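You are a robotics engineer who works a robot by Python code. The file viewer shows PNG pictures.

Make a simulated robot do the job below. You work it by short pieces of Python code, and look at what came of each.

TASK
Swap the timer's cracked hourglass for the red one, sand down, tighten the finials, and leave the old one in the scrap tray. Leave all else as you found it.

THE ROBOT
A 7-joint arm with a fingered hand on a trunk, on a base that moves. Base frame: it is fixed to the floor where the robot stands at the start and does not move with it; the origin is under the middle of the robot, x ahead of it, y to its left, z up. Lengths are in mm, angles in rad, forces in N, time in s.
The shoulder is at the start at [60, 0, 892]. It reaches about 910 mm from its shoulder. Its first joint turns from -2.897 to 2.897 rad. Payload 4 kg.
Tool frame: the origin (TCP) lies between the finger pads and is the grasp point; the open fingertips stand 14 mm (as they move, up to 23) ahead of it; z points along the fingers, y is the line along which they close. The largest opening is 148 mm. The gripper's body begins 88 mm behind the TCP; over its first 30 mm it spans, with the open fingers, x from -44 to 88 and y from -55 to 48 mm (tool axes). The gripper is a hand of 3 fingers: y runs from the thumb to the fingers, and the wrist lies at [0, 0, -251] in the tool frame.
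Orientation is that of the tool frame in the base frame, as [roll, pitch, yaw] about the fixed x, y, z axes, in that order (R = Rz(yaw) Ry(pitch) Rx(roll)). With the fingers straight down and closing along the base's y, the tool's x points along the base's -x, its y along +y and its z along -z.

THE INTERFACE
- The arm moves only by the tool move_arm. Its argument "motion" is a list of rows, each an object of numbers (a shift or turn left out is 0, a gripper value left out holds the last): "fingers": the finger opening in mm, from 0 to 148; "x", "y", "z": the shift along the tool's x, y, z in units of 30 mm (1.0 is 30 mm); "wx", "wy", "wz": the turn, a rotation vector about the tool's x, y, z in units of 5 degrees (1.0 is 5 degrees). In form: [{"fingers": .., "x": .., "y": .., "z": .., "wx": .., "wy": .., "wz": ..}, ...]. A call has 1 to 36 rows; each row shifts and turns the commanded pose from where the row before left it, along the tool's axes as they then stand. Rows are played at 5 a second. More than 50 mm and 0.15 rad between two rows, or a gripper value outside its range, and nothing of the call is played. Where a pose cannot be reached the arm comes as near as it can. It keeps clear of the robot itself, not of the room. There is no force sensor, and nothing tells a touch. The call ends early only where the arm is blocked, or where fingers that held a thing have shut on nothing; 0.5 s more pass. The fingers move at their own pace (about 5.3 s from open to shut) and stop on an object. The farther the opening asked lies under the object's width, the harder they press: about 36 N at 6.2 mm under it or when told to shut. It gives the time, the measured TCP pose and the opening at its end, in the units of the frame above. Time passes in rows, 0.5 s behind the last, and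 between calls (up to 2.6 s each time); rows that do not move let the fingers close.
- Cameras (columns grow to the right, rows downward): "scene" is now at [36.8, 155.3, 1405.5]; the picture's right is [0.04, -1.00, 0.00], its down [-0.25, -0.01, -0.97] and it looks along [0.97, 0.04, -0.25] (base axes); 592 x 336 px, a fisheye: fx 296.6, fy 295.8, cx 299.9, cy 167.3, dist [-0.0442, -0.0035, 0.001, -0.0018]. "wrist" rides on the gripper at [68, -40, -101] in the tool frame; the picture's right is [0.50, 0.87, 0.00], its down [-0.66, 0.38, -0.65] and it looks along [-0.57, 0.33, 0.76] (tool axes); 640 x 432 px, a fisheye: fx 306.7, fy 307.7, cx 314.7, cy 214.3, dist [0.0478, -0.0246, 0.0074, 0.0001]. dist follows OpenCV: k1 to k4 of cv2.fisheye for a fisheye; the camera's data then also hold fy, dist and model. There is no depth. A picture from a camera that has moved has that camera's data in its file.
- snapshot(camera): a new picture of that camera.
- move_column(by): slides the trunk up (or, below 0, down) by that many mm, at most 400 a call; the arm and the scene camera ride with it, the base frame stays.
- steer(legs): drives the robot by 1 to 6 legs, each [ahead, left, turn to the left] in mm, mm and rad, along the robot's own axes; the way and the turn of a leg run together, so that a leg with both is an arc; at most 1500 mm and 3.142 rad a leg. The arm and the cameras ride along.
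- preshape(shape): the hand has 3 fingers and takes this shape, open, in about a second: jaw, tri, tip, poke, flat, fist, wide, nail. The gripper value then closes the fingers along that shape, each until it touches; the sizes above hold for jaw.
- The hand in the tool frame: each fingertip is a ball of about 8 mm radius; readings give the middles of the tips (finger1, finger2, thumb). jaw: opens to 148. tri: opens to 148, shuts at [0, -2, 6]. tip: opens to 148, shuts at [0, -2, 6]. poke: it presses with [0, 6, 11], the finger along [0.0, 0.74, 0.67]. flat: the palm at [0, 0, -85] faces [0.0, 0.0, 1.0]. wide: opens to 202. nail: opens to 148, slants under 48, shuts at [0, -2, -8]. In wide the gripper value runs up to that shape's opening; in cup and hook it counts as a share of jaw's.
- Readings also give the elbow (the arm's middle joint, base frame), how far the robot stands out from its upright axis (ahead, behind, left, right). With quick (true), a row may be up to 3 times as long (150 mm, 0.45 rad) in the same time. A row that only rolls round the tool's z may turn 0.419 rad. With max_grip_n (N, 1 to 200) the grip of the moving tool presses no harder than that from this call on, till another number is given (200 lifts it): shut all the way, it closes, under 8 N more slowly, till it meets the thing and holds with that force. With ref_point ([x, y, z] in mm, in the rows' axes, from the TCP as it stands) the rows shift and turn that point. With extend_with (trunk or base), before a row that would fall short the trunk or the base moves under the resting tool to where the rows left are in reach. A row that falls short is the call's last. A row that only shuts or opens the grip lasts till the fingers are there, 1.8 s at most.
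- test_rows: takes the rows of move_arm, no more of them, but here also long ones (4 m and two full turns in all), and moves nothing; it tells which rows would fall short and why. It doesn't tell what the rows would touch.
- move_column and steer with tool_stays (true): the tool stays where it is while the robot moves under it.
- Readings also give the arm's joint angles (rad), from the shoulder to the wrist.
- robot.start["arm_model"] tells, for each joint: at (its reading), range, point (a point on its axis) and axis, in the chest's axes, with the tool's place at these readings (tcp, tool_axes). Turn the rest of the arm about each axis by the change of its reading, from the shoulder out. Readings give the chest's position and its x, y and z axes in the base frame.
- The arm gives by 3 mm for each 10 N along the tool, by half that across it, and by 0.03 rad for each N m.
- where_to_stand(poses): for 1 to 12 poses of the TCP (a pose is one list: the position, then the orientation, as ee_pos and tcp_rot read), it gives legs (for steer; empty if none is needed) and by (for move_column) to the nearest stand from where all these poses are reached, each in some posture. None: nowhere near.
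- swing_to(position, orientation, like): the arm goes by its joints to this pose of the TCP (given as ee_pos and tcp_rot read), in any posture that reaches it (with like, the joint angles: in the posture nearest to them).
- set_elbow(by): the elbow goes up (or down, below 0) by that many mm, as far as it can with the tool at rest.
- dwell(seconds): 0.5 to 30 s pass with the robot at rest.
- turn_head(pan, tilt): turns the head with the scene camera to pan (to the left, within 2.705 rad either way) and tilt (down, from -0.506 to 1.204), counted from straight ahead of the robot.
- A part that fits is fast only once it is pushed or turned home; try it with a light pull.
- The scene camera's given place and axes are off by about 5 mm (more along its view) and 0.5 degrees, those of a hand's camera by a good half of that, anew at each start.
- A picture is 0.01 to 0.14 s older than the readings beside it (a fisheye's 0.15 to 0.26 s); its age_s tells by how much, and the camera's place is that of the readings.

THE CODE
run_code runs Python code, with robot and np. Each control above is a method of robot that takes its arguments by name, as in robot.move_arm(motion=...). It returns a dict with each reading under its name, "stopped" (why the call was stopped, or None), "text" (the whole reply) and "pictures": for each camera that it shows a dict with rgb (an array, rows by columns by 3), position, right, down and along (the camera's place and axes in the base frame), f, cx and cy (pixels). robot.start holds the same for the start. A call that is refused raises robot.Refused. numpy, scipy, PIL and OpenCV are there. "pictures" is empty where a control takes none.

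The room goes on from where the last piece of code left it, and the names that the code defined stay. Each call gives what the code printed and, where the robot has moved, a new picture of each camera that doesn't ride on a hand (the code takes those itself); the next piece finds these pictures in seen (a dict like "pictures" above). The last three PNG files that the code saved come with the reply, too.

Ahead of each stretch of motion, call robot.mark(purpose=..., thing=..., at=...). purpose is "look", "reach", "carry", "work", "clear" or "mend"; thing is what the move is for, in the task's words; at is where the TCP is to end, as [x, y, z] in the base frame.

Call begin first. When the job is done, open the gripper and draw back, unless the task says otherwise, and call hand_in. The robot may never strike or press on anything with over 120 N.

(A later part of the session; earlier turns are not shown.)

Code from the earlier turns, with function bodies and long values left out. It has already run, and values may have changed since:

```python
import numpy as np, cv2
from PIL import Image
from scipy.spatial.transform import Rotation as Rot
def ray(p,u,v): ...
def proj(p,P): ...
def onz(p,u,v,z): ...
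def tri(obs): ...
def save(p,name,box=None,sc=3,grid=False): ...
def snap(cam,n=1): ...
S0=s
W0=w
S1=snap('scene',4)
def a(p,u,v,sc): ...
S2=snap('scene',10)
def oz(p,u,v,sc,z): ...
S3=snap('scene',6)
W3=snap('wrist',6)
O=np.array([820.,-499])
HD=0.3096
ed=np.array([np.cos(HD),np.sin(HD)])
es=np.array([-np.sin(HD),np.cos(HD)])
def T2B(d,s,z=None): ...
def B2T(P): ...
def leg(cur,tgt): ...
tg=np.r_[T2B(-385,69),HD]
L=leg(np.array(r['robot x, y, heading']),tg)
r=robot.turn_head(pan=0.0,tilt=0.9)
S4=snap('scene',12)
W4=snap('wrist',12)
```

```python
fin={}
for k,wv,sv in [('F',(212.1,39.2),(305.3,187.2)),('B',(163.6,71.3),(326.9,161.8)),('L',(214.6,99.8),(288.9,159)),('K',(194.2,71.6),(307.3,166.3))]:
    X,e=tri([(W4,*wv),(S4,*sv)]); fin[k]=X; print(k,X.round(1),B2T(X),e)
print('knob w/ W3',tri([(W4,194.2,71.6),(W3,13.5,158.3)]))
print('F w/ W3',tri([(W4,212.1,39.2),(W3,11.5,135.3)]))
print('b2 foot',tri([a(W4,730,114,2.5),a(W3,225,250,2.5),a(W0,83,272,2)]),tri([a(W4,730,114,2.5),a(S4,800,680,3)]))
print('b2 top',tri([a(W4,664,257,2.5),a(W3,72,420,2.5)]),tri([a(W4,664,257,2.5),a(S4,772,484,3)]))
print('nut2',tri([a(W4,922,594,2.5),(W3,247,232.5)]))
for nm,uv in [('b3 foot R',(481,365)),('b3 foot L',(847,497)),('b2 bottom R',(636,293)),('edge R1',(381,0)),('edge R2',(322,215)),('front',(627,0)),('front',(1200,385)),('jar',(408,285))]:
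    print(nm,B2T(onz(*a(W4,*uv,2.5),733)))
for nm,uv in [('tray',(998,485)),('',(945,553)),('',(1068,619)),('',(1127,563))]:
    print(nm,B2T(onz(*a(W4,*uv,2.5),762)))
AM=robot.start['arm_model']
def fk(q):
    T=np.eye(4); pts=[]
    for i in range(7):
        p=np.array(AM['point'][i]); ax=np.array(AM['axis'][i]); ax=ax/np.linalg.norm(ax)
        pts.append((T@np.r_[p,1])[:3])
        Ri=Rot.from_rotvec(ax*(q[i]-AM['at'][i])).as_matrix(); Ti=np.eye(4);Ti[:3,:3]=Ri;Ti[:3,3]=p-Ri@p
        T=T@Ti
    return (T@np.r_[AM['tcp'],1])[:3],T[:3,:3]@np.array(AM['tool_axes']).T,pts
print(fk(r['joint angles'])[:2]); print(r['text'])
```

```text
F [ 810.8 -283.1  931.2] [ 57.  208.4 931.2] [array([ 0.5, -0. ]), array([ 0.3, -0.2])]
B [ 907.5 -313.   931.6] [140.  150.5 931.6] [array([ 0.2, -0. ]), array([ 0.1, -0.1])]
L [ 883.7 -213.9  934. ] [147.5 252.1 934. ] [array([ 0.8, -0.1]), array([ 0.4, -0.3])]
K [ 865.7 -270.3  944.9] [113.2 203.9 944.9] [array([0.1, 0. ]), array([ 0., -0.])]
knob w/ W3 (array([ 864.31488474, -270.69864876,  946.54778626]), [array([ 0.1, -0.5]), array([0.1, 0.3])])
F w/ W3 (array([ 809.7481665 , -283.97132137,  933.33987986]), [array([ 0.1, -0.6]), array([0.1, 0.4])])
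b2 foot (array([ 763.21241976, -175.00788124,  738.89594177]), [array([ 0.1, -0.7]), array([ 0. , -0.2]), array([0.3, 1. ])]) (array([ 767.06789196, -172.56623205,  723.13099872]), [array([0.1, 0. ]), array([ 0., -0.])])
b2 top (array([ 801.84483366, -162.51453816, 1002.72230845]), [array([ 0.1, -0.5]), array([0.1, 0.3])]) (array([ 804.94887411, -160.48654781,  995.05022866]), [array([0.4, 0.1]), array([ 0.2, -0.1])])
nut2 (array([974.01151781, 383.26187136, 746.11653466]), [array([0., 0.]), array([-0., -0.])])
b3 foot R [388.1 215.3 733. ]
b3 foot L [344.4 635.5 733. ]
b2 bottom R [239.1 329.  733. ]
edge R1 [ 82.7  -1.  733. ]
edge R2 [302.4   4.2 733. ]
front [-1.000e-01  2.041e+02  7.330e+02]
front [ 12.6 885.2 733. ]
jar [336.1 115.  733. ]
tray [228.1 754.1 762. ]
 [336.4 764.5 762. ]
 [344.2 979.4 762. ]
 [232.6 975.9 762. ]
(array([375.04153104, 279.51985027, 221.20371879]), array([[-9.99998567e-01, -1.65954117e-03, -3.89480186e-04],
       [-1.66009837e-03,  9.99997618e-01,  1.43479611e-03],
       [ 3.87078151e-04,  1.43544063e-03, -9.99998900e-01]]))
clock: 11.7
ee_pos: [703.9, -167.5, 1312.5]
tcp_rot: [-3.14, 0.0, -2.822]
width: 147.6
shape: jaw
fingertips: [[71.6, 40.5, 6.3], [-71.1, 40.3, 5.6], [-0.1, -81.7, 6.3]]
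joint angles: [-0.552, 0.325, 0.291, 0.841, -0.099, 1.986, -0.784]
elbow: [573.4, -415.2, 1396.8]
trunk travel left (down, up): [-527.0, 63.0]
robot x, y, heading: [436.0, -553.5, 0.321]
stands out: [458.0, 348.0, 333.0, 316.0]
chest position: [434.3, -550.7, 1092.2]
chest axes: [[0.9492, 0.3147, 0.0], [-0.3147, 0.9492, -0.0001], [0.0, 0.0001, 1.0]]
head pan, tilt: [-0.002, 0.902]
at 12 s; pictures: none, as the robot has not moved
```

```python
class St: pass
st=St(); st.p=np.array([703.2,-167.5,1312.8]); st.yaw=0.320; st.w=147.6   # yaw: tool yaw minus pi, unwrapped
def Rof(yaw): return Rot.from_euler('xyz',[np.pi,0,yaw+np.pi]).as_matrix()
LOG=[]
def mkrows(wps):
    rows=[];p=st.p.copy();yaw=st.yaw
    for (P,Y,Wd) in wps:
        d=Rof(yaw).T@(np.array(P)-p)/30
        row={}
        for k,v in zip('xyz',d):
            if abs(v)>1e-7: row[k]=float(v)
        if abs(Y-yaw)>1e-9: row['wz']=float(-np.degrees(Y-yaw)/5)
        if Wd is not None: row['fingers']=float(Wd)
        if not row: row={'x':0.0}
        rows.append(row);p=np.array(P,float);yaw=Y
    return rows
def status(r):
    R=Rot.from_euler('xyz',r['tcp_rot']).as_matrix()
    e=Rot.from_matrix(R@Rof(st.yaw).T).as_rotvec()
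    C=np.array(r['chest axes']).T; pf,Rf,_=fk(r['joint angles']); pw=np.array(r['chest position'])+C@pf
    ef=Rot.from_matrix(C@Rf@Rof(st.yaw).T).as_rotvec()
    print('t',r['clock'],'cmd',st.p.round(1),round(st.yaw,3),'err',(r['ee_pos']-st.p).round(1),'fkerr',(pw-st.p).round(1),'rot',e.round(3),ef.round(3),'w',r['width'],'q7',r['joint angles'][6],'chest',r['chest position'],'stop',r['stopped'])
def play(wps,**kw):
    global last
    for i in range(0,len(wps),36):
        ch=wps[i:i+36]
        r=robot.move_arm(motion=mkrows(ch),**kw)
        st.p=np.array(ch[-1][0],float);st.yaw=ch[-1][1]
        for c in ch:
            if c[2] is not None: st.w=c[2]
        last=r; LOG.append((st.p.copy(),st.yaw,{k:v for k,v in r.items() if k!='pictures'})); status(r)
        if r['stopped']: print(r['text']); raise RuntimeError('stopped')
    return r
def ease(n):
    v=np.minimum(np.minimum(np.arange(1,n+1),np.arange(n,0,-1)),2.0) if n>3 else np.ones(n)
    return np.cumsum(v)/v.sum()
def line(P,Y=None,Wd=None,v=40,om=0.145,start=None):
    p0,y0=(st.p,st.yaw) if start is None else (np.array(start[0],float),start[1])
    P=np.array(P,float);Y=y0 if Y is None else Y
    n=1
    while True:
        u=ease(n);m=np.diff(np.r_[0,u]).max()
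        if m*np.linalg.norm(P-p0)<=v and m*abs(Y-y0)<=om: break
        n+=1
    return [(p0+(P-p0)*t,y0+(Y-y0)*t,Wd) for t in u]
def wsnap(n=6):
    p=snap('wrist',n); p['cmd']=(st.p.copy(),st.yaw); p['r']=LOG[-1][2]; return p
robot.mark(purpose='reach',thing='front finial',at=[810.5,-283.4,930])
play(line([770,-240,1170],0.32-1.35,70))
W5=wsnap(); save(W5,'a.png',sc=2)
play(line([805,-278,1060],0.32-2.7,44))
W6=wsnap(); save(W6,'b.png',sc=2); print(last['text'])
```

```text
t 14.4 cmd [ 770. -240. 1170.] -1.03 err [ 1.2 -1.5  0.1] fkerr [0.  0.4 0.2] rot [-0.001  0.004  0.   ] [0.002 0.002 0.005] w 69.3 q7 0.271 chest [434.4, -550.7, 1092.2] stop None
t 17.0 cmd [ 805. -278. 1060.] -2.38 err [-0.9 -0.6  0.8] fkerr [-1.2  0.2  0.1] rot [-0.001 -0.003 -0.004] [-0.    -0.001 -0.003] w 44.9 q7 1.484 chest [434.5, -550.6, 1092.1] stop None
clock: 17.0
ee_pos: [804.1, -278.6, 1060.8]
tcp_rot: [3.139, -0.001, 0.758]
width: 44.9
shape: jaw
fingertips: [[26.4, 15.0, 5.5], [-25.8, 15.0, 4.6], [-0.3, -30.1, 6.3]]
joint angles: [-0.424, 0.176, -0.068, 1.841, 0.012, 1.124, 1.484]
elbow: [565.7, -466.9, 1417.2]
joints allow a turn about the tool's z of: [1.571, -4.538]
trunk travel left (down, up): [-527.0, 63.0]
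robot x, y, heading: [436.0, -553.5, 0.321]
stands out: [506.0, 348.0, 329.0, 316.0]
chest position: [434.5, -550.6, 1092.1]
chest axes: [[0.9492, 0.3147, -0.0002], [-0.3147, 0.9492, -0.0001], [0.0002, 0.0002, 1.0]]
head pan, tilt: [-0.002, 0.902]
at 17 s; pictures: scene, a.png, b.png
```

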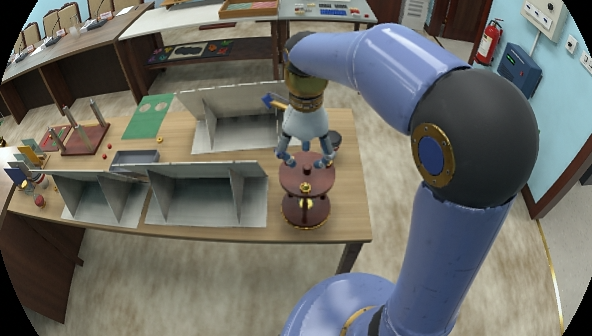

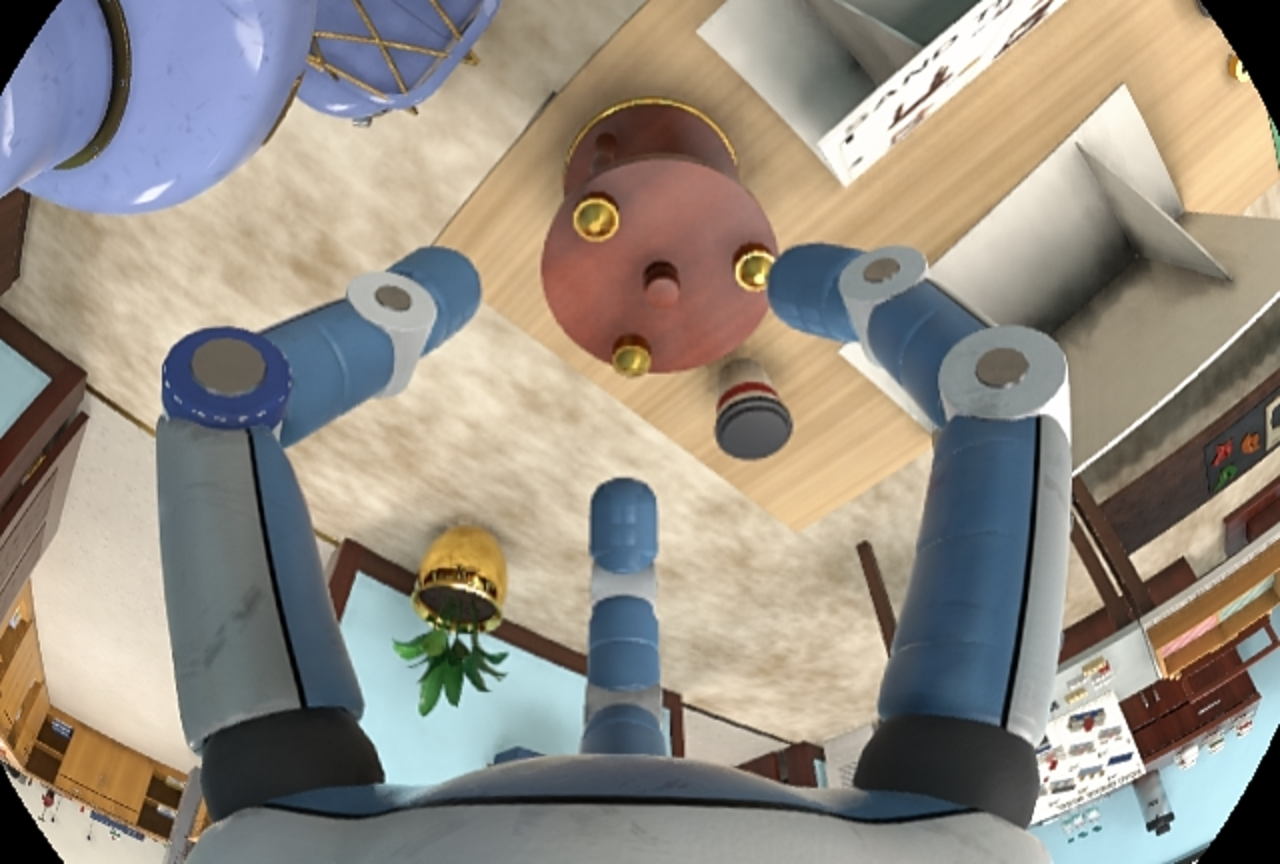

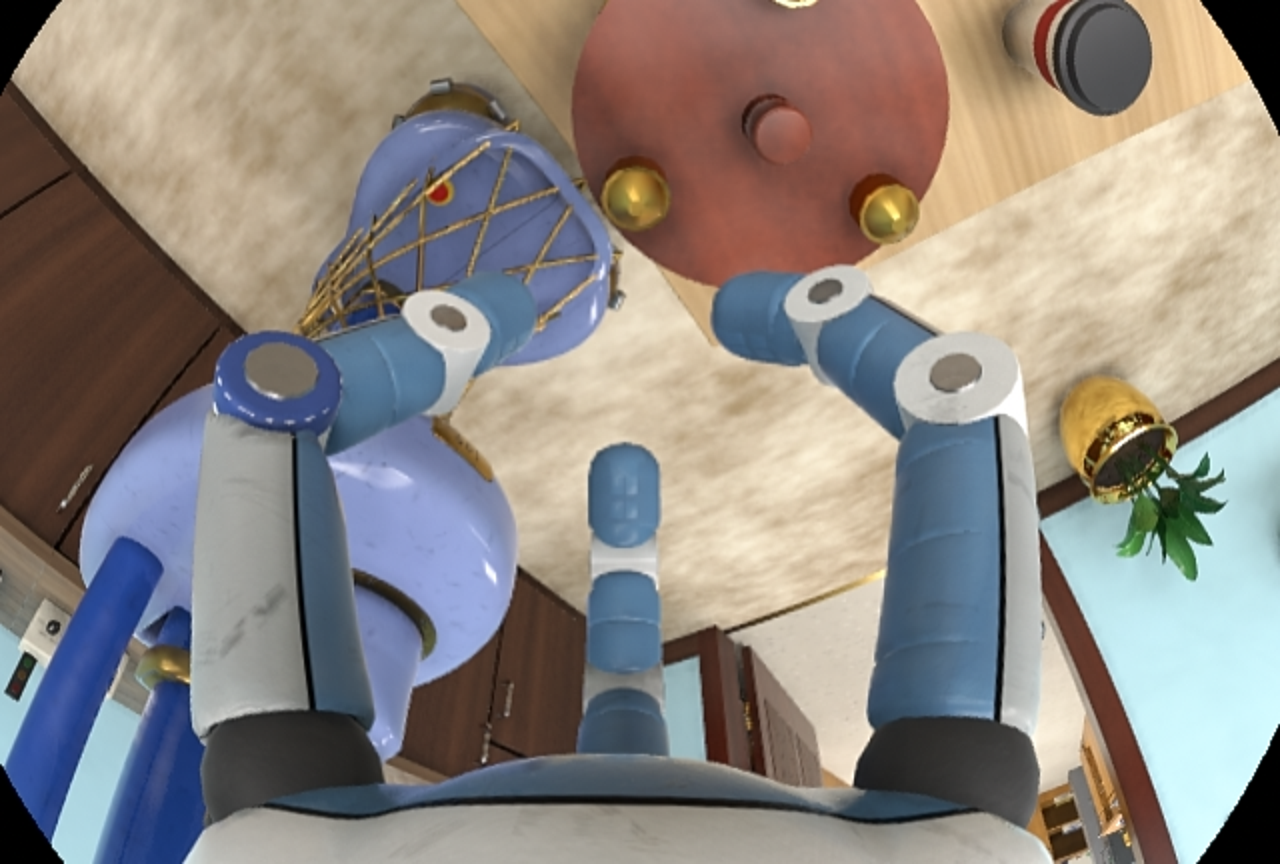

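```python
play(line([810.3,-283.4,985],0.32-4.05,44))
W7=wsnap(); save(W7,'a.png',sc=2)
def rect(p,o,ex,ey,nx,ny,res=0.5):
    X,Y=np.meshgrid(np.arange(0,nx,res),np.arange(0,ny,res))
    P=o+X[...,None]*ex+Y[...,None]*ey
    uv=proj(p,P.reshape(-1,3)).reshape(*X.shape,2).astype(np.float32)
    return cv2.remap(p['rgb'],uv[...,0],uv[...,1],cv2.INTER_CUBIC)
tl=T2B(85,326,1002);bl=T2B(237,329,737);ey=(bl-tl)/np.linalg.norm(bl-tl);ex=T2B(77,745,1002)-tl;ex/=np.linalg.norm(ex)
Image.fromarray(np.vstack([rect(W4,tl,ex,ey,420,305),rect(W5,tl,ex,ey,420,305)])).save('b.png')
S7=snap('scene',8);save(S7,'c.png',(240,90,380,240),8,10)
```

```text
t 19.6 cmd [ 810.3 -283.4  985. ] -3.73 err [-1.8 -1.  -0.2] fkerr [-0.8 -0.3 -0.3] rot [ 0.002 -0.002 -0.003] [ 0.001 -0.003 -0.   ] w 44.9 q7 2.749 chest [434.2, -550.9, 1092.2] stop None
at 20 s; pictures: scene, a.png, b.png, c.png
```

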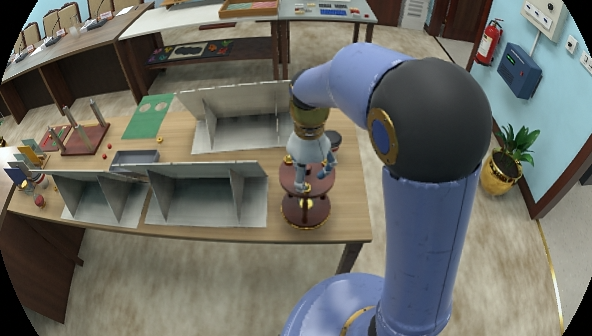

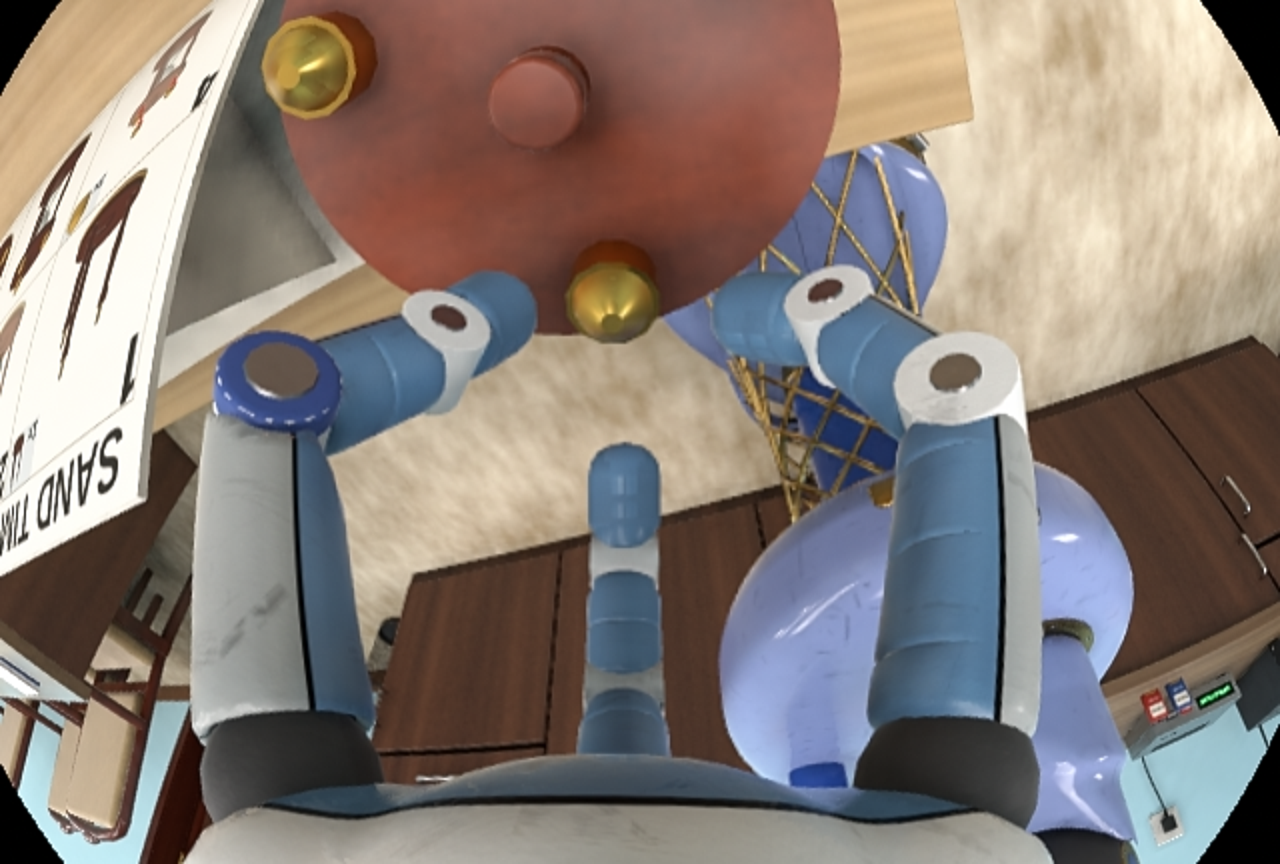

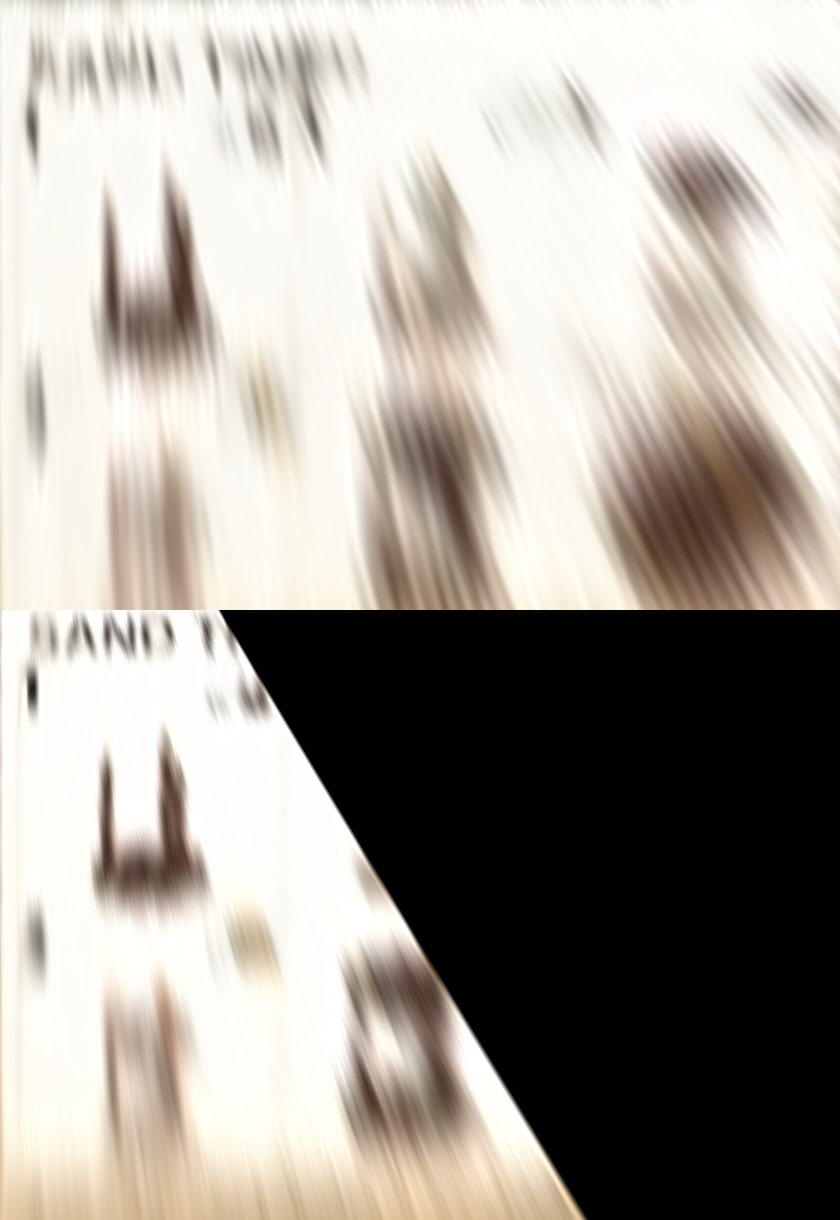

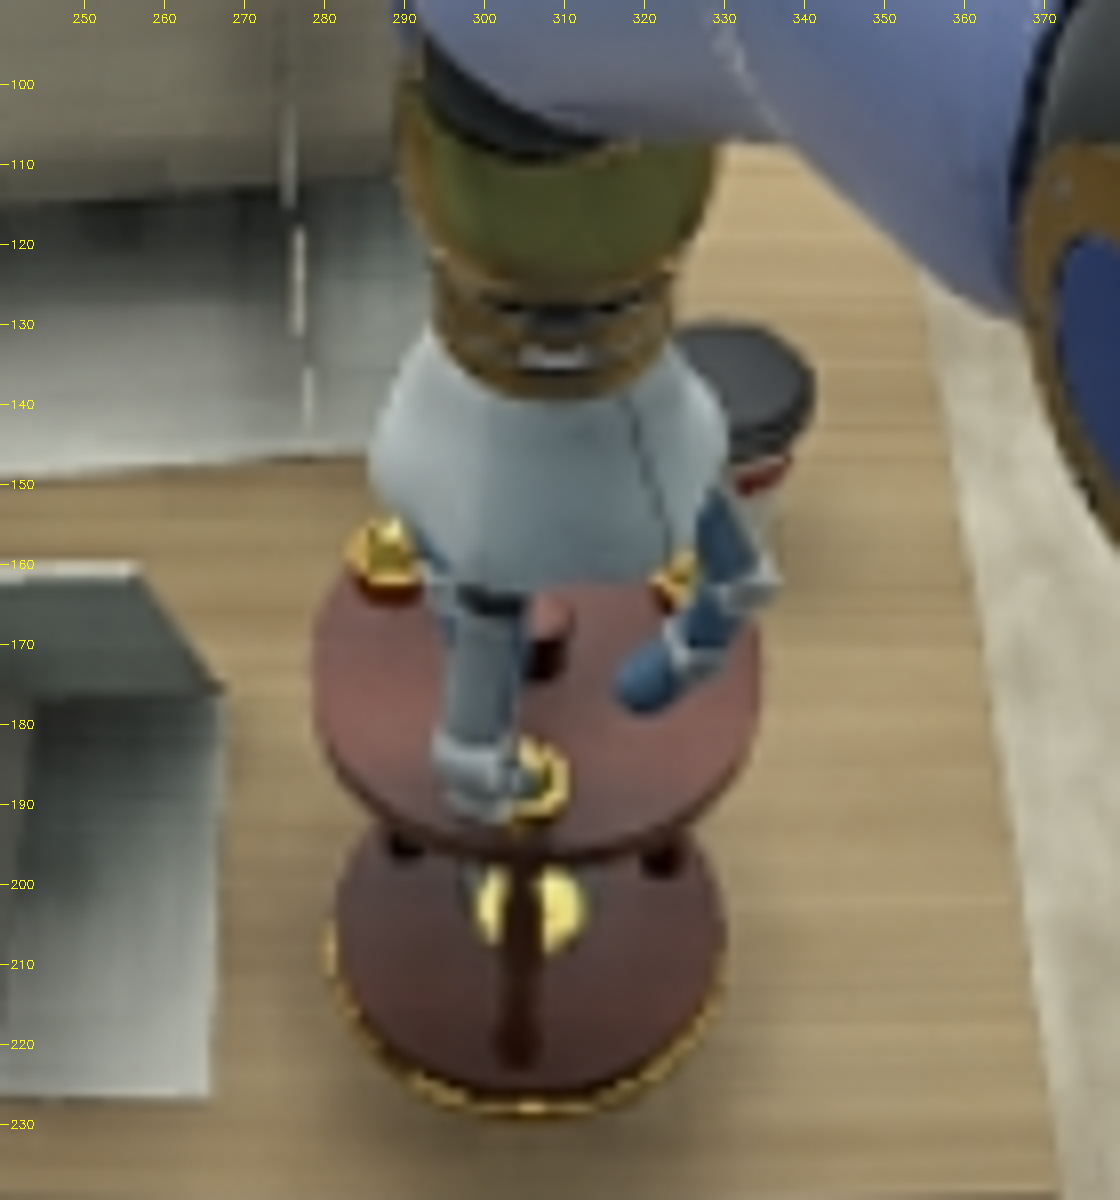

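```python
save(W5,'a.png',(260,40,440,200),7,10);save(W6,'b.png',(275,0,485,150),7,10);save(W7,'c.png',(120,0,430,180),5,10)
```

```text
at 20 s; pictures: a.png, b.png, c.png
```

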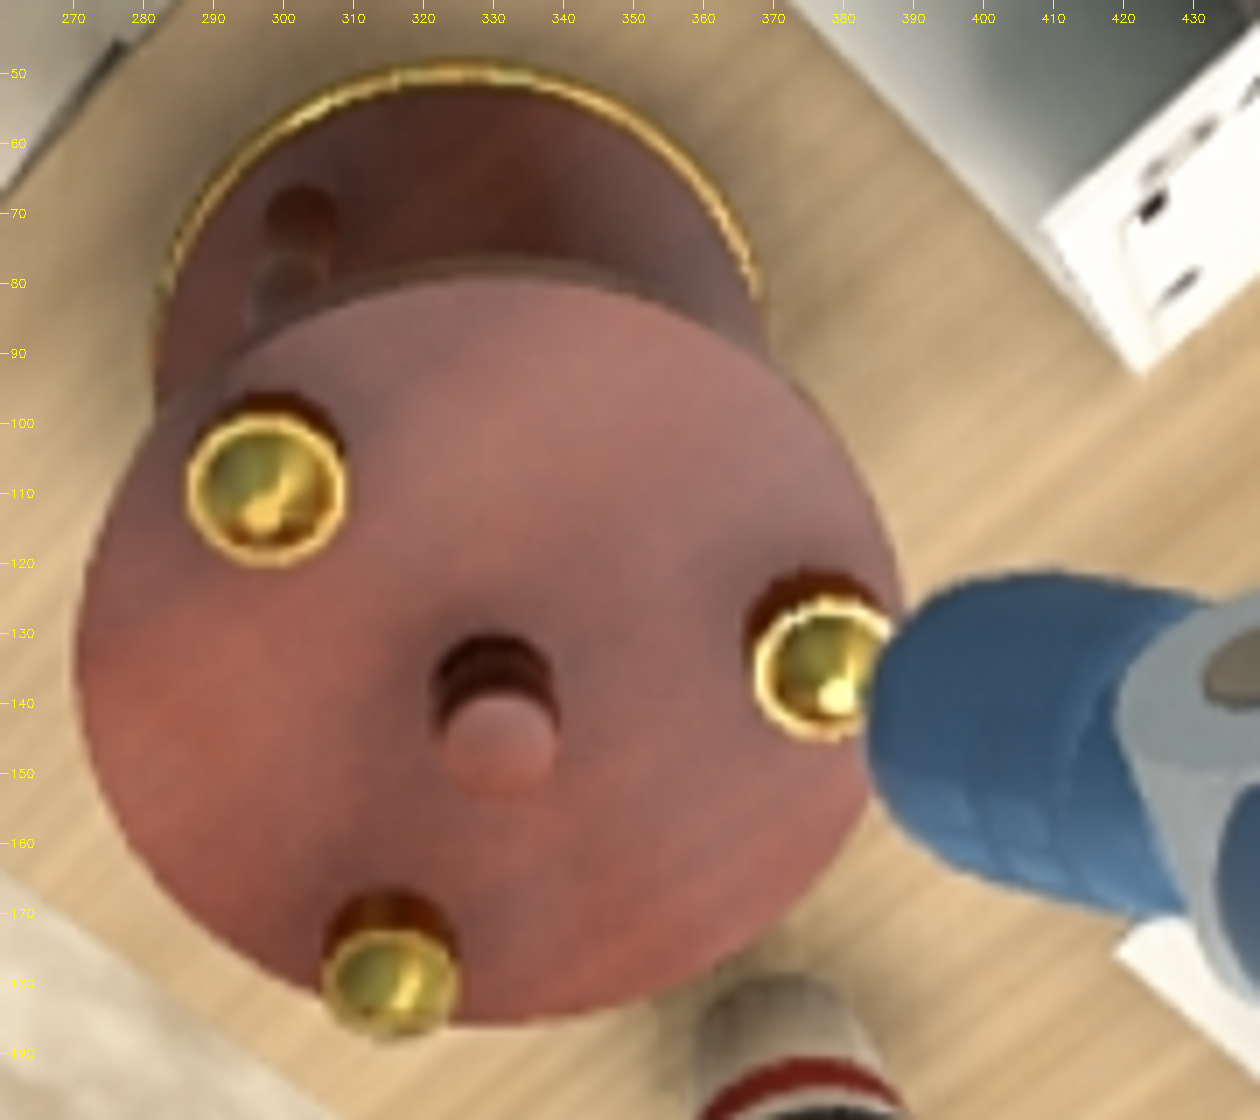

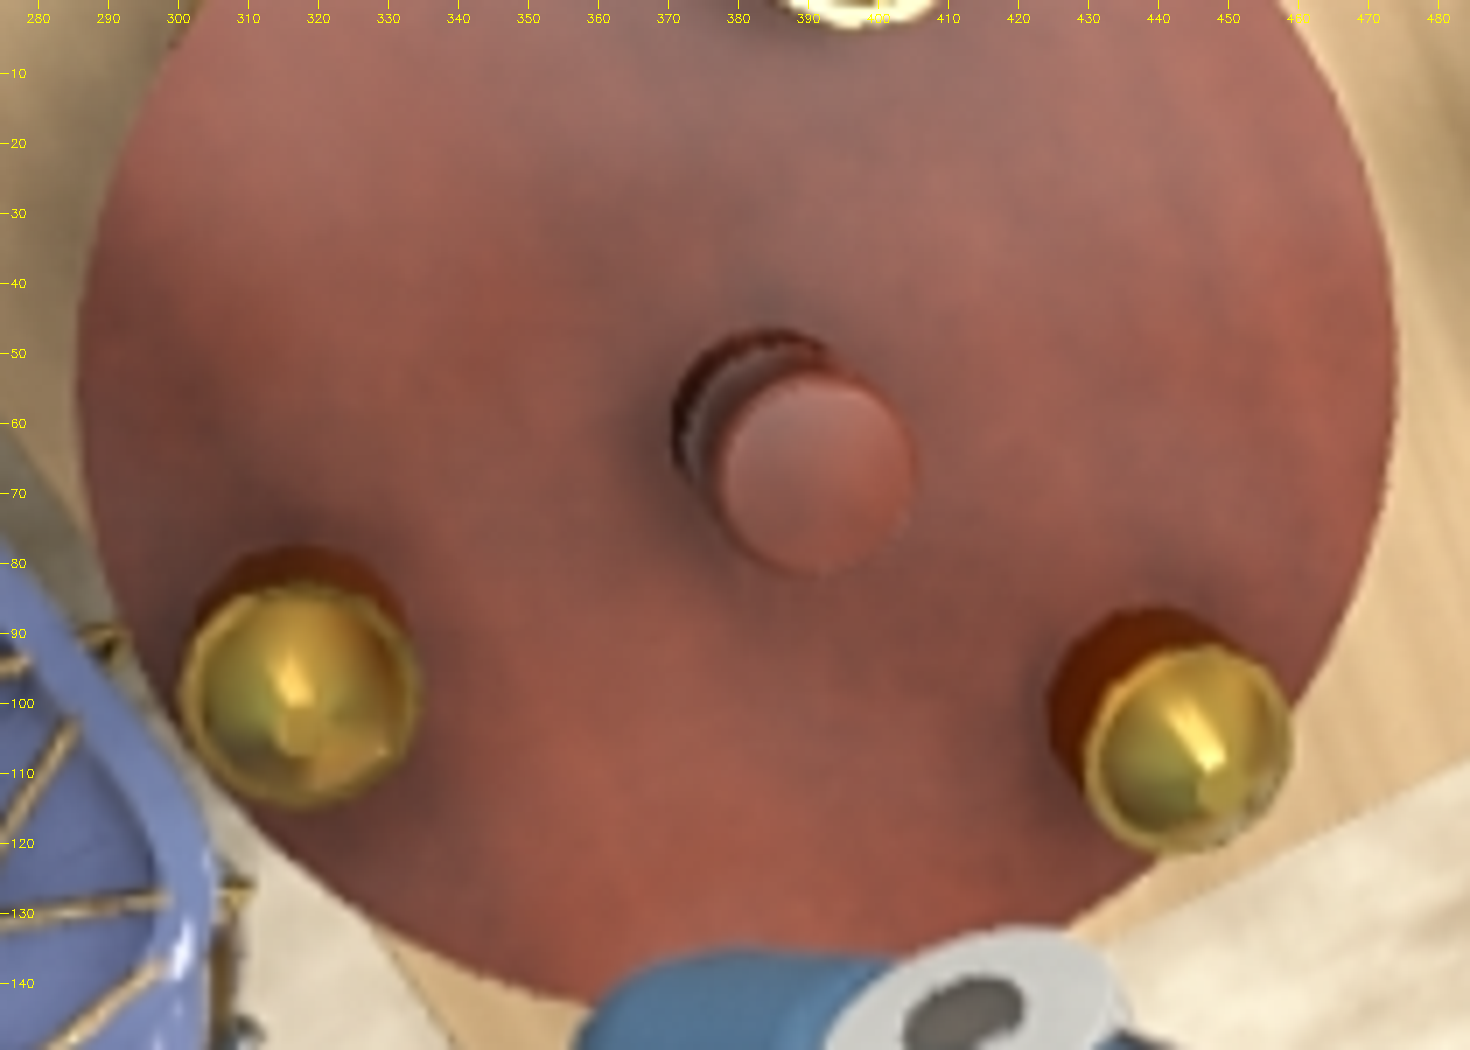

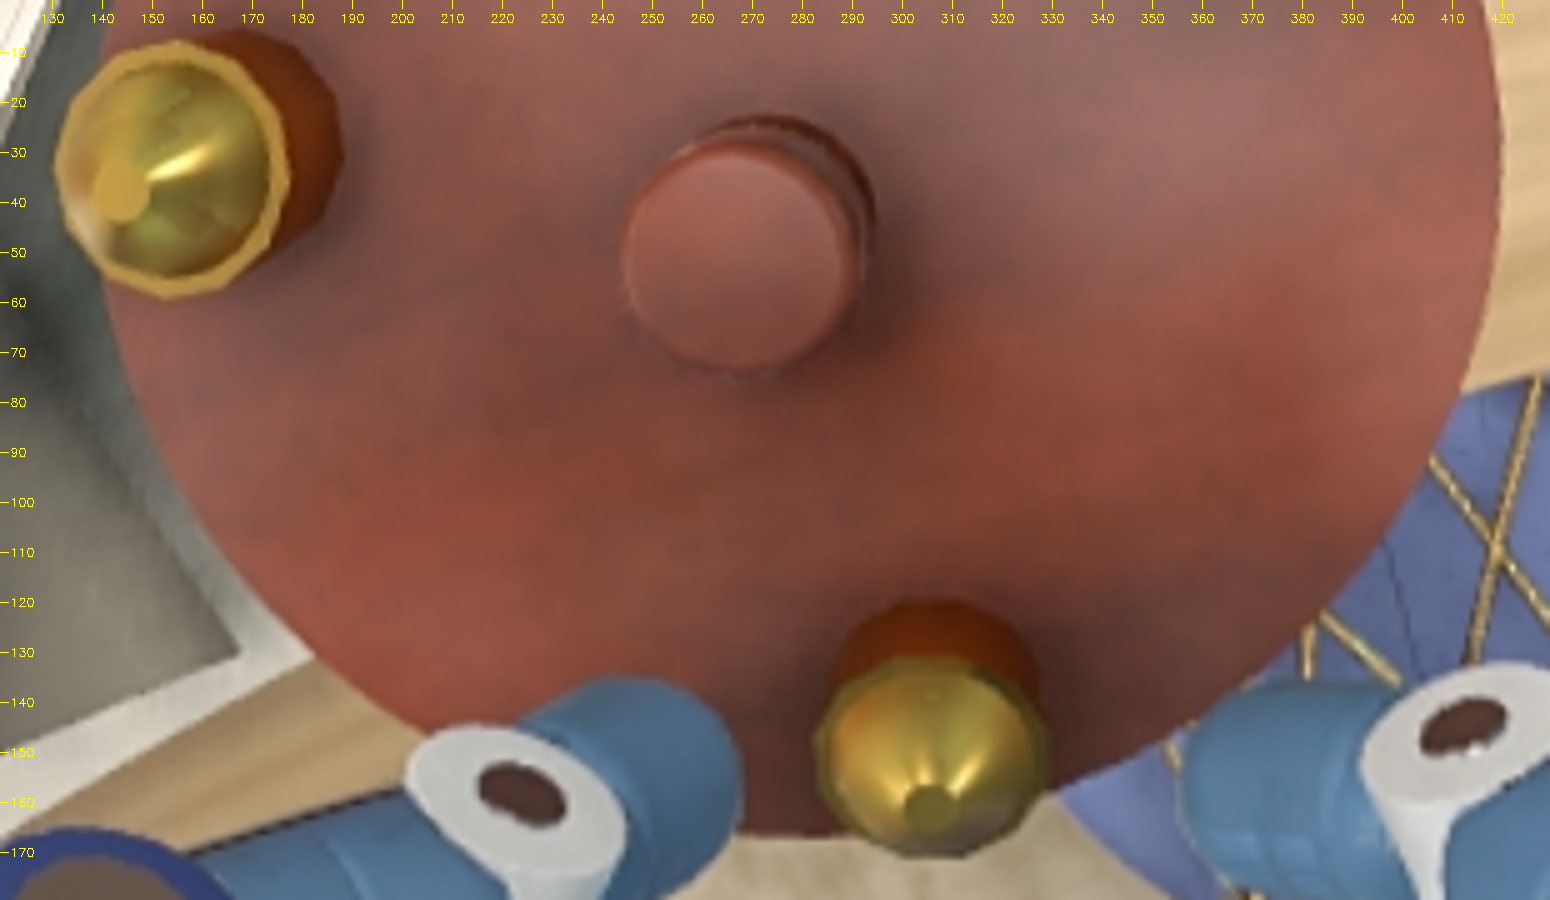

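```python
from scipy.optimize import least_squares
W4['r']=r; W4['cmd']=(np.array([703.2,-167.5,1312.8]),0.320)
def toolpose(p):
    rr=p['r'];C=np.array(rr['chest axes']).T; pf,Rf,_=fk(rr['joint angles']); pw=np.array(rr['chest position'])+C@pf
    Rm=Rot.from_matrix(np.array([Rot.from_euler('xyz',rr['tcp_rot']).as_matrix(),C@Rf,Rof(p['cmd'][1])])).mean().as_matrix()
    return (pw+np.array(rr['ee_pos'])+p['cmd'][0])/3,Rm
Rn=[];tn=[]
for p in (W4,W5,W6,W7):
    Rt=Rot.from_euler('xyz',p['r']['tcp_rot']).as_matrix()
    Rn.append(Rt.T@np.stack([p['right'],p['down'],p['along']],1)); tn.append(Rt.T@(p['position']-p['r']['ee_pos']))
print(np.round(tn,1)); RN=Rot.from_matrix(np.array(Rn)).mean().as_matrix(); TN=np.array([68.4,-39.6,-101.]); print(RN.round(4))
def camat(P,R,p,tc=None,Rc=None):
    tc=TC if tc is None else tc; Rc=RC if Rc is None else Rc
    q=dict(p);M=R@Rc;q['position']=P+R@tc;q['right'],q['down'],q['along']=M[:,0],M[:,1],M[:,2];return q
def cr(x0,y0,sc): return lambda *pts:[((u+.5)/sc-.5+x0,(v+.5)/sc-.5+y0) for u,v in pts]
c4,c5,c6,c7=cr(145,0,9),cr(260,40,7),cr(275,0,7),cr(120,0,5); f2=cr(0,0,2); f25=cr(0,0,2.5)
V=[W4,W5,W6,W7]
pts=[(0,'Ft',c4((589,365))),(0,'Lt',c4((617,916))),(0,'K',c4((446,648))),(0,'Fc',c4((608,357))),(0,'Lc',c4((630,903))),(0,'Bc',c4((172,646))),
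 (1,'Ft',c5((261,514))),(1,'Lt',c5((837,696))),(1,'Fc',c5((267,490))),(1,'K',c5((499,748))),(1,'Bc',c5((391,984))),
 (2,'Ft',c6((300,733))),(2,'Bt',c6((1219,790))),(2,'K',c6((819,475))),
 (3,'Ft',c7((931,807))),(3,'Lt',c7((121,190))),(3,'K',c7((735,260))),
 (0,'bt',f25((664,257))),(1,'bt',c5((1040,224))),(3,'bt',f2((143,501))),
 (0,'bf',f25((730,114))),(1,'bf',f2((696,32))),(0,'bb',f25((636,293))),(1,'bb',c5((1141,379))),
 (0,'b3',f25((481,365))),(1,'b3',c5((1113,953))),(0,'b3l',f25((847,497))),(1,'b3l',f2((1125,84))),
 (2,'tc',f2((713,346))),(3,'tc',f2((974,120)))]
circ=[(2,'F',c6((180,695),(422,695),(300,583),(300,808),(215,615),(385,775),(218,775))),(2,'B',c6((1083,760),(1293,740),(1205,643),(1175,855),(1120,675),(1262,820))),
 (3,'F',c7((814,750),(1049,755),(932,655),(932,858),(850,685),(1015,687))),(3,'L',c7((54,165),(290,175),(175,40),(170,298),(258,82),(88,258))),
 (1,'F',c5((187,490),(347,490),(268,412),(268,567))),
 (1,'P',c5((75,660),(130,850),(270,978),(500,1027),(700,975),(840,835),(880,510),(510,275),(700,322),(115,490))),
 (2,'P',c6((77,380),(130,150),(200,10),(110,590),(300,870),(520,988),(1397,370),(1350,125),(1285,10),(1350,600),(1100,903))),
 (3,'P',c7((110,310),(200,525),(330,668),(780,838),(1150,750),(1340,590),(1460,395),(1502,160),(1482,10))),
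 (0,'P',c4((119,550),(200,345),(400,215),(892,640),(800,860),(530,993),(300,925))),
 (3,'Fb',c7((935,598),(865,622),(1008,625))),(3,'Lb',c7((344,150),(315,65),(310,228))),(2,'Fb',c6((303,547))),(2,'Bb',c6((1047,705),(1150,607),(1082,632))),
 (3,'K',c7((625,260),(845,260),(735,150),(735,370))),(3,'Kb',c7((770,114),(850,150))),(2,'Kb',c6((672,420),(770,329),(700,358)))]
free=['bt','bf','bb','b3','b3l','tc']
x0=np.r_[np.zeros(6),np.zeros(24),fin['F'][:2],fin['B'][:2],fin['L'][:2],fin['K'][:2],932,942,945,918,13,75,10,
  T2B(85,326,1002),T2B(45,325,738),T2B(237,329,737),T2B(388,215,737),T2B(344,635,737),T2B(0,0,735)]
TP=[toolpose(p) for p in V]
def unpack(x):
    tc=TN+x[:3];Rc=Rot.from_rotvec(x[3:6]).as_matrix()@RN
    cams=[camat(TP[i][0]+x[6+6*i:9+6*i],Rot.from_rotvec(x[9+6*i:12+6*i]).as_matrix()@TP[i][1],V[i],tc,Rc) for i in range(4)]
    xy=dict(zip('FBLK',x[30:38].reshape(4,2)));zc,zt,zk,zp,rf,rp,rk=x[38:45]
    Pn={k+'t':np.r_[xy[k],zt] for k in 'FBL'};Pn.update({k+'c':np.r_[xy[k],zc] for k in 'FBL'});Pn['K']=np.r_[xy['K'],zk]
    Pn.update(dict(zip(free,x[45:].reshape(-1,3))))
    Cn={k:(xy[k],zc,rf) for k in 'FBL'};Cn.update({k+'b':(xy[k],zp,rf) for k in 'FBL'});Cn['P']=(xy['K'],zp,rp);Cn['K']=(xy['K'],zk,rk);Cn['Kb']=(xy['K'],zp,None)
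    return tc,Rc,cams,Pn,Cn
def res(x):
    tc,Rc,cams,Pn,Cn=unpack(x);o=[x[:3]/3,x[3:6]/0.005]
    for i in range(4): o+=[x[6+6*i:9+6*i]/0.6,x[9+6*i:12+6*i]/0.0018]
    for i,k,uv in pts: o.append((proj(cams[i],Pn[k])-uv[0])/(0.6 if k in free else 0.3))
    for i,k,uvs in circ:
        c,z,rr=Cn[k]
        if rr is None: continue
        for uv in uvs:
            Q=onz(cams[i],*uv,z);o.append([(np.linalg.norm(Q[:2]-c)-rr)/(np.linalg.norm(Q-cams[i]['position'])/307)/0.5])
    return np.concatenate(o)
sol=least_squares(res,x0,loss='soft_l1',x_scale='jac');x=sol.x
sd=np.sqrt(np.diag(np.linalg.inv(sol.jac.T@sol.jac)))
np.set_printoptions(suppress=True,linewidth=160)
print('cost',sol.cost,len(sol.fun));print('cam',x[:6].round(4),sd[:6].round(4));print(x[6:30].reshape(4,6).round(4))
print(x[30:38].reshape(4,2).round(1),sd[30:38].round(2));print('zc zt zk zp rf rp rk',x[38:45].round(1),sd[38:45].round(2))
print([(k,B2T(v)) for k,v in zip(free,x[45:].reshape(-1,3))])
TC,RC,cams,Pn,Cn=unpack(x)
print('knob base r',[np.linalg.norm(onz(cams[i],*uv,x[41])[:2]-Cn['K'][0]).round(1) for i,k,uvs in circ if k=='Kb' for uv in uvs])
tcam=camat(np.zeros(3),np.eye(3),W7)
im=np.array(Image.fromarray(W7['rgb']).resize((1920,1296),Image.BICUBIC))
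for t in last['fingertips']:
    uv=proj(tcam,t);rr=8/np.linalg.norm(np.array(t)-TC)*307
    cv2.circle(im,tuple(int(v) for v in (uv+.5)*3),int(rr*3),(255,0,0),1)
Image.fromarray(im[300:900,500:1400]).save('a.png')
```

```text
[[  68.3  -40.3 -100.2]
 [  68.3  -40.6 -100.7]
 [  67.6  -39.8  -99.7]
 [  69.5  -40.7 -100.3]]
[[ 5.007e-01 -6.553e-01 -5.656e-01]
 [ 8.656e-01  3.785e-01  3.277e-01]
 [-7.000e-04 -6.537e-01  7.568e-01]]
cost 31.118988924557712 170
cam [ 0.0159  1.0207  0.0443 -0.0014 -0.0007 -0.0002] [0.8755 0.8632 3.0003 0.0022 0.0022 0.0045]
[[-0.0876 -0.086  -0.0186 -0.0008 -0.0001 -0.0017]
 [ 0.2272  0.4803  0.0171  0.0021 -0.0004  0.    ]
 [-0.6738 -0.4142 -0.0525 -0.001   0.0012  0.0007]
 [ 0.3821  0.0512  0.054   0.     -0.0002  0.0006]]
[[ 806.8 -280. ]
 [ 902.3 -309.7]
 [ 880.4 -212.1]
 [ 863.4 -267.3]] [0.53 0.54 0.86 0.83 0.74 0.71 0.65 0.64]
zc zt zk zp rf rp rk [939.9 949.8 948.1 925.1  12.8  74.7   9.8] [3.2  3.19 3.23 3.22 0.1  0.37 0.16]
[('bt', array([  84.6,  329. , 1002.9])), ('bf', array([ 45. , 328.6, 742.1])), ('bb', array([170.8, 328.8, 879. ])), ('b3', array([382.8, 219.3, 739.2])), ('b3l', array([329.1, 628.1, 757.8])), ('tc', array([ -4. ,   4.9, 728.5]))]
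knob base r [np.float64(10.7), np.float64(10.9), np.float64(10.8), np.float64(10.8), np.float64(10.9)]
at 20 s; pictures: a.png
```

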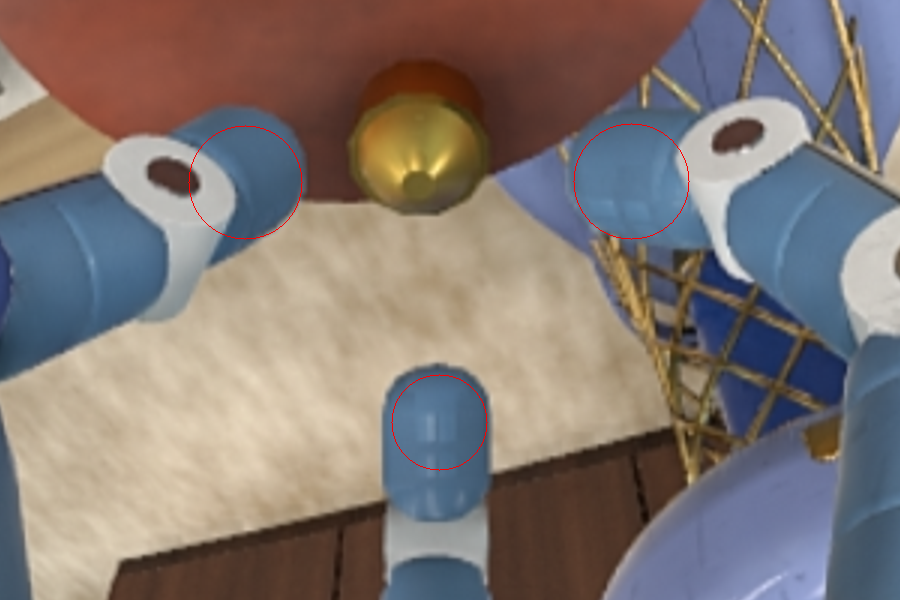

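```python
TC=TC+np.array([0,0,-1.0])
FX={k:Cn[k][0].copy() for k in 'FBLK'}; ZP=926.1
def wc(p):
    P,R=toolpose(p); return camat(P,R,p)
def overlay(c,circles,box,sc,name=None,grid=10):
    x0,y0,x1,y1=box
    save(c,'tmp_.bmp',box,sc,grid); im=np.array(Image.open('tmp_.bmp'))
    t=np.linspace(0,2*np.pi,49)
    for (xy,z,rr) in circles:
        uv=proj(c,np.stack([xy[0]+rr*np.cos(t),xy[1]+rr*np.sin(t),z+0*t],1))
        for u,v in uv: cv2.circle(im,(int((u-x0+.5)*sc),int((v-y0+.5)*sc)),1,(0,255,0),-1)
    if name: Image.fromarray(im).save(name)
    return im
def fcirc(xy,zb): return [(xy,zb,12.8),(xy,zb+14.8,12.8),(xy,zb+24.7,2.7)]
play(line([*FX['F'],942.5],v=15))
W8=wsnap(); overlay(wc(W8),fcirc(FX['F'],ZP)+[(FX['K'],ZP,74.7),(FX['K'],ZP+23,9.8)],(190,20,440,280),5,'a.png');
```

```text
t 20.6 cmd [ 806.8 -280.   942.5] -3.73 err [ 0.3 -0.4 -0.8] fkerr [0.1 1.4 0.1] rot [-0.     0.     0.003] [ 0.001 -0.     0.001] w 44.9 q7 2.737 chest [434.3, -550.7, 1092.2] stop None
at 21 s; pictures: scene, a.png
```

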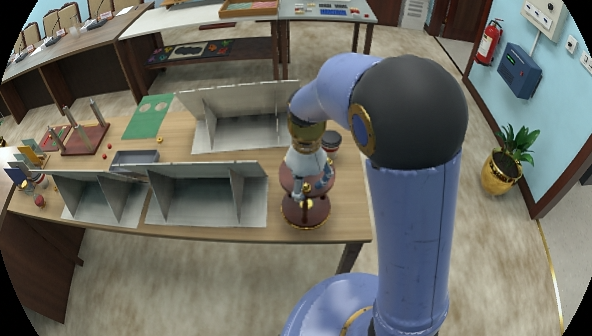

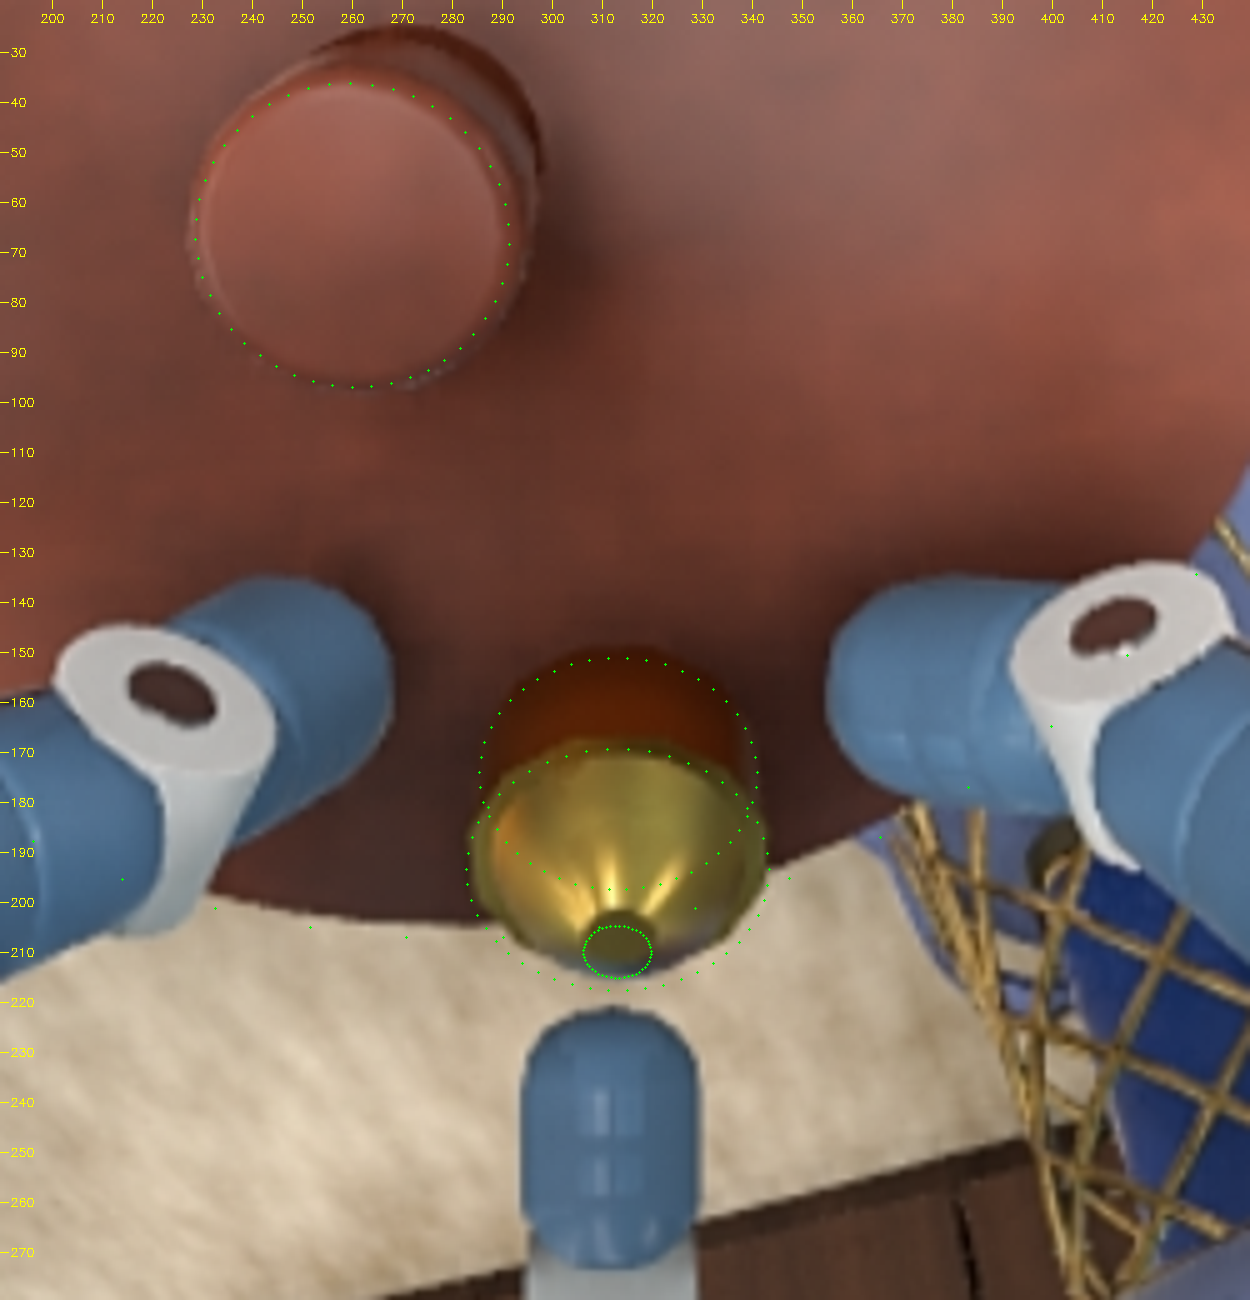

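```python
def roll(dy,Wd=None,om=0.41,start=None):
    p0,y0=(st.p,st.yaw) if start is None else start
    return line(p0,y0+dy,Wd,om=om,start=(p0,y0))
robot.mark(purpose='work',thing='front finial',at=[806.8,-280.0,941])
P=np.r_[FX['F'],941.0]
play([(P,st.yaw,30),(P,st.yaw,0)],max_grip_n=22)
W9=wsnap(4); print(last['fingertips'])
play(roll(0.785,om=0.27))
W10=wsnap(4); print(last['fingertips'])
cs=fcirc(FX['F'],ZP-1.5)+[(FX['K'],ZP-1.5,74.7),(FX['K'],ZP+21.5,9.8)]
Image.fromarray(np.hstack([overlay(wc(p),cs,(220,90,410,280),5) for p in (W9,W10)])).save('a.png')
overlay(wc(W10),cs,(0,0,640,432),2,'b.png',40);
```

```text
t 22.3 cmd [ 806.8 -280.   941. ] -3.73 err [ 1.1 -0.3  0.8] fkerr [0.3 0.3 0.6] rot [-0.     0.003  0.004] [0.    0.004 0.004] w 20.0 q7 2.728 chest [434.4, -550.6, 1092.1] stop None
[[13.9, 7.3, 5.6], [-16.5, 10.0, 7.0], [0.5, -16.8, 6.4]]
t 23.4 cmd [ 806.8 -280.   941. ] -2.945 err [-0.8  0.1 -0.1] fkerr [-0.2  0.9  0.4] rot [ 0.001  0.005 -0.002] [ 0.     0.004 -0.003] w 18.6 q7 2.016 chest [434.2, -550.3, 1092.2] stop None
[[13.2, 11.8, 5.3], [-20.1, -0.4, 6.2], [0.3, -14.5, 5.0]]
at 23 s; pictures: scene, a.png, b.png
```

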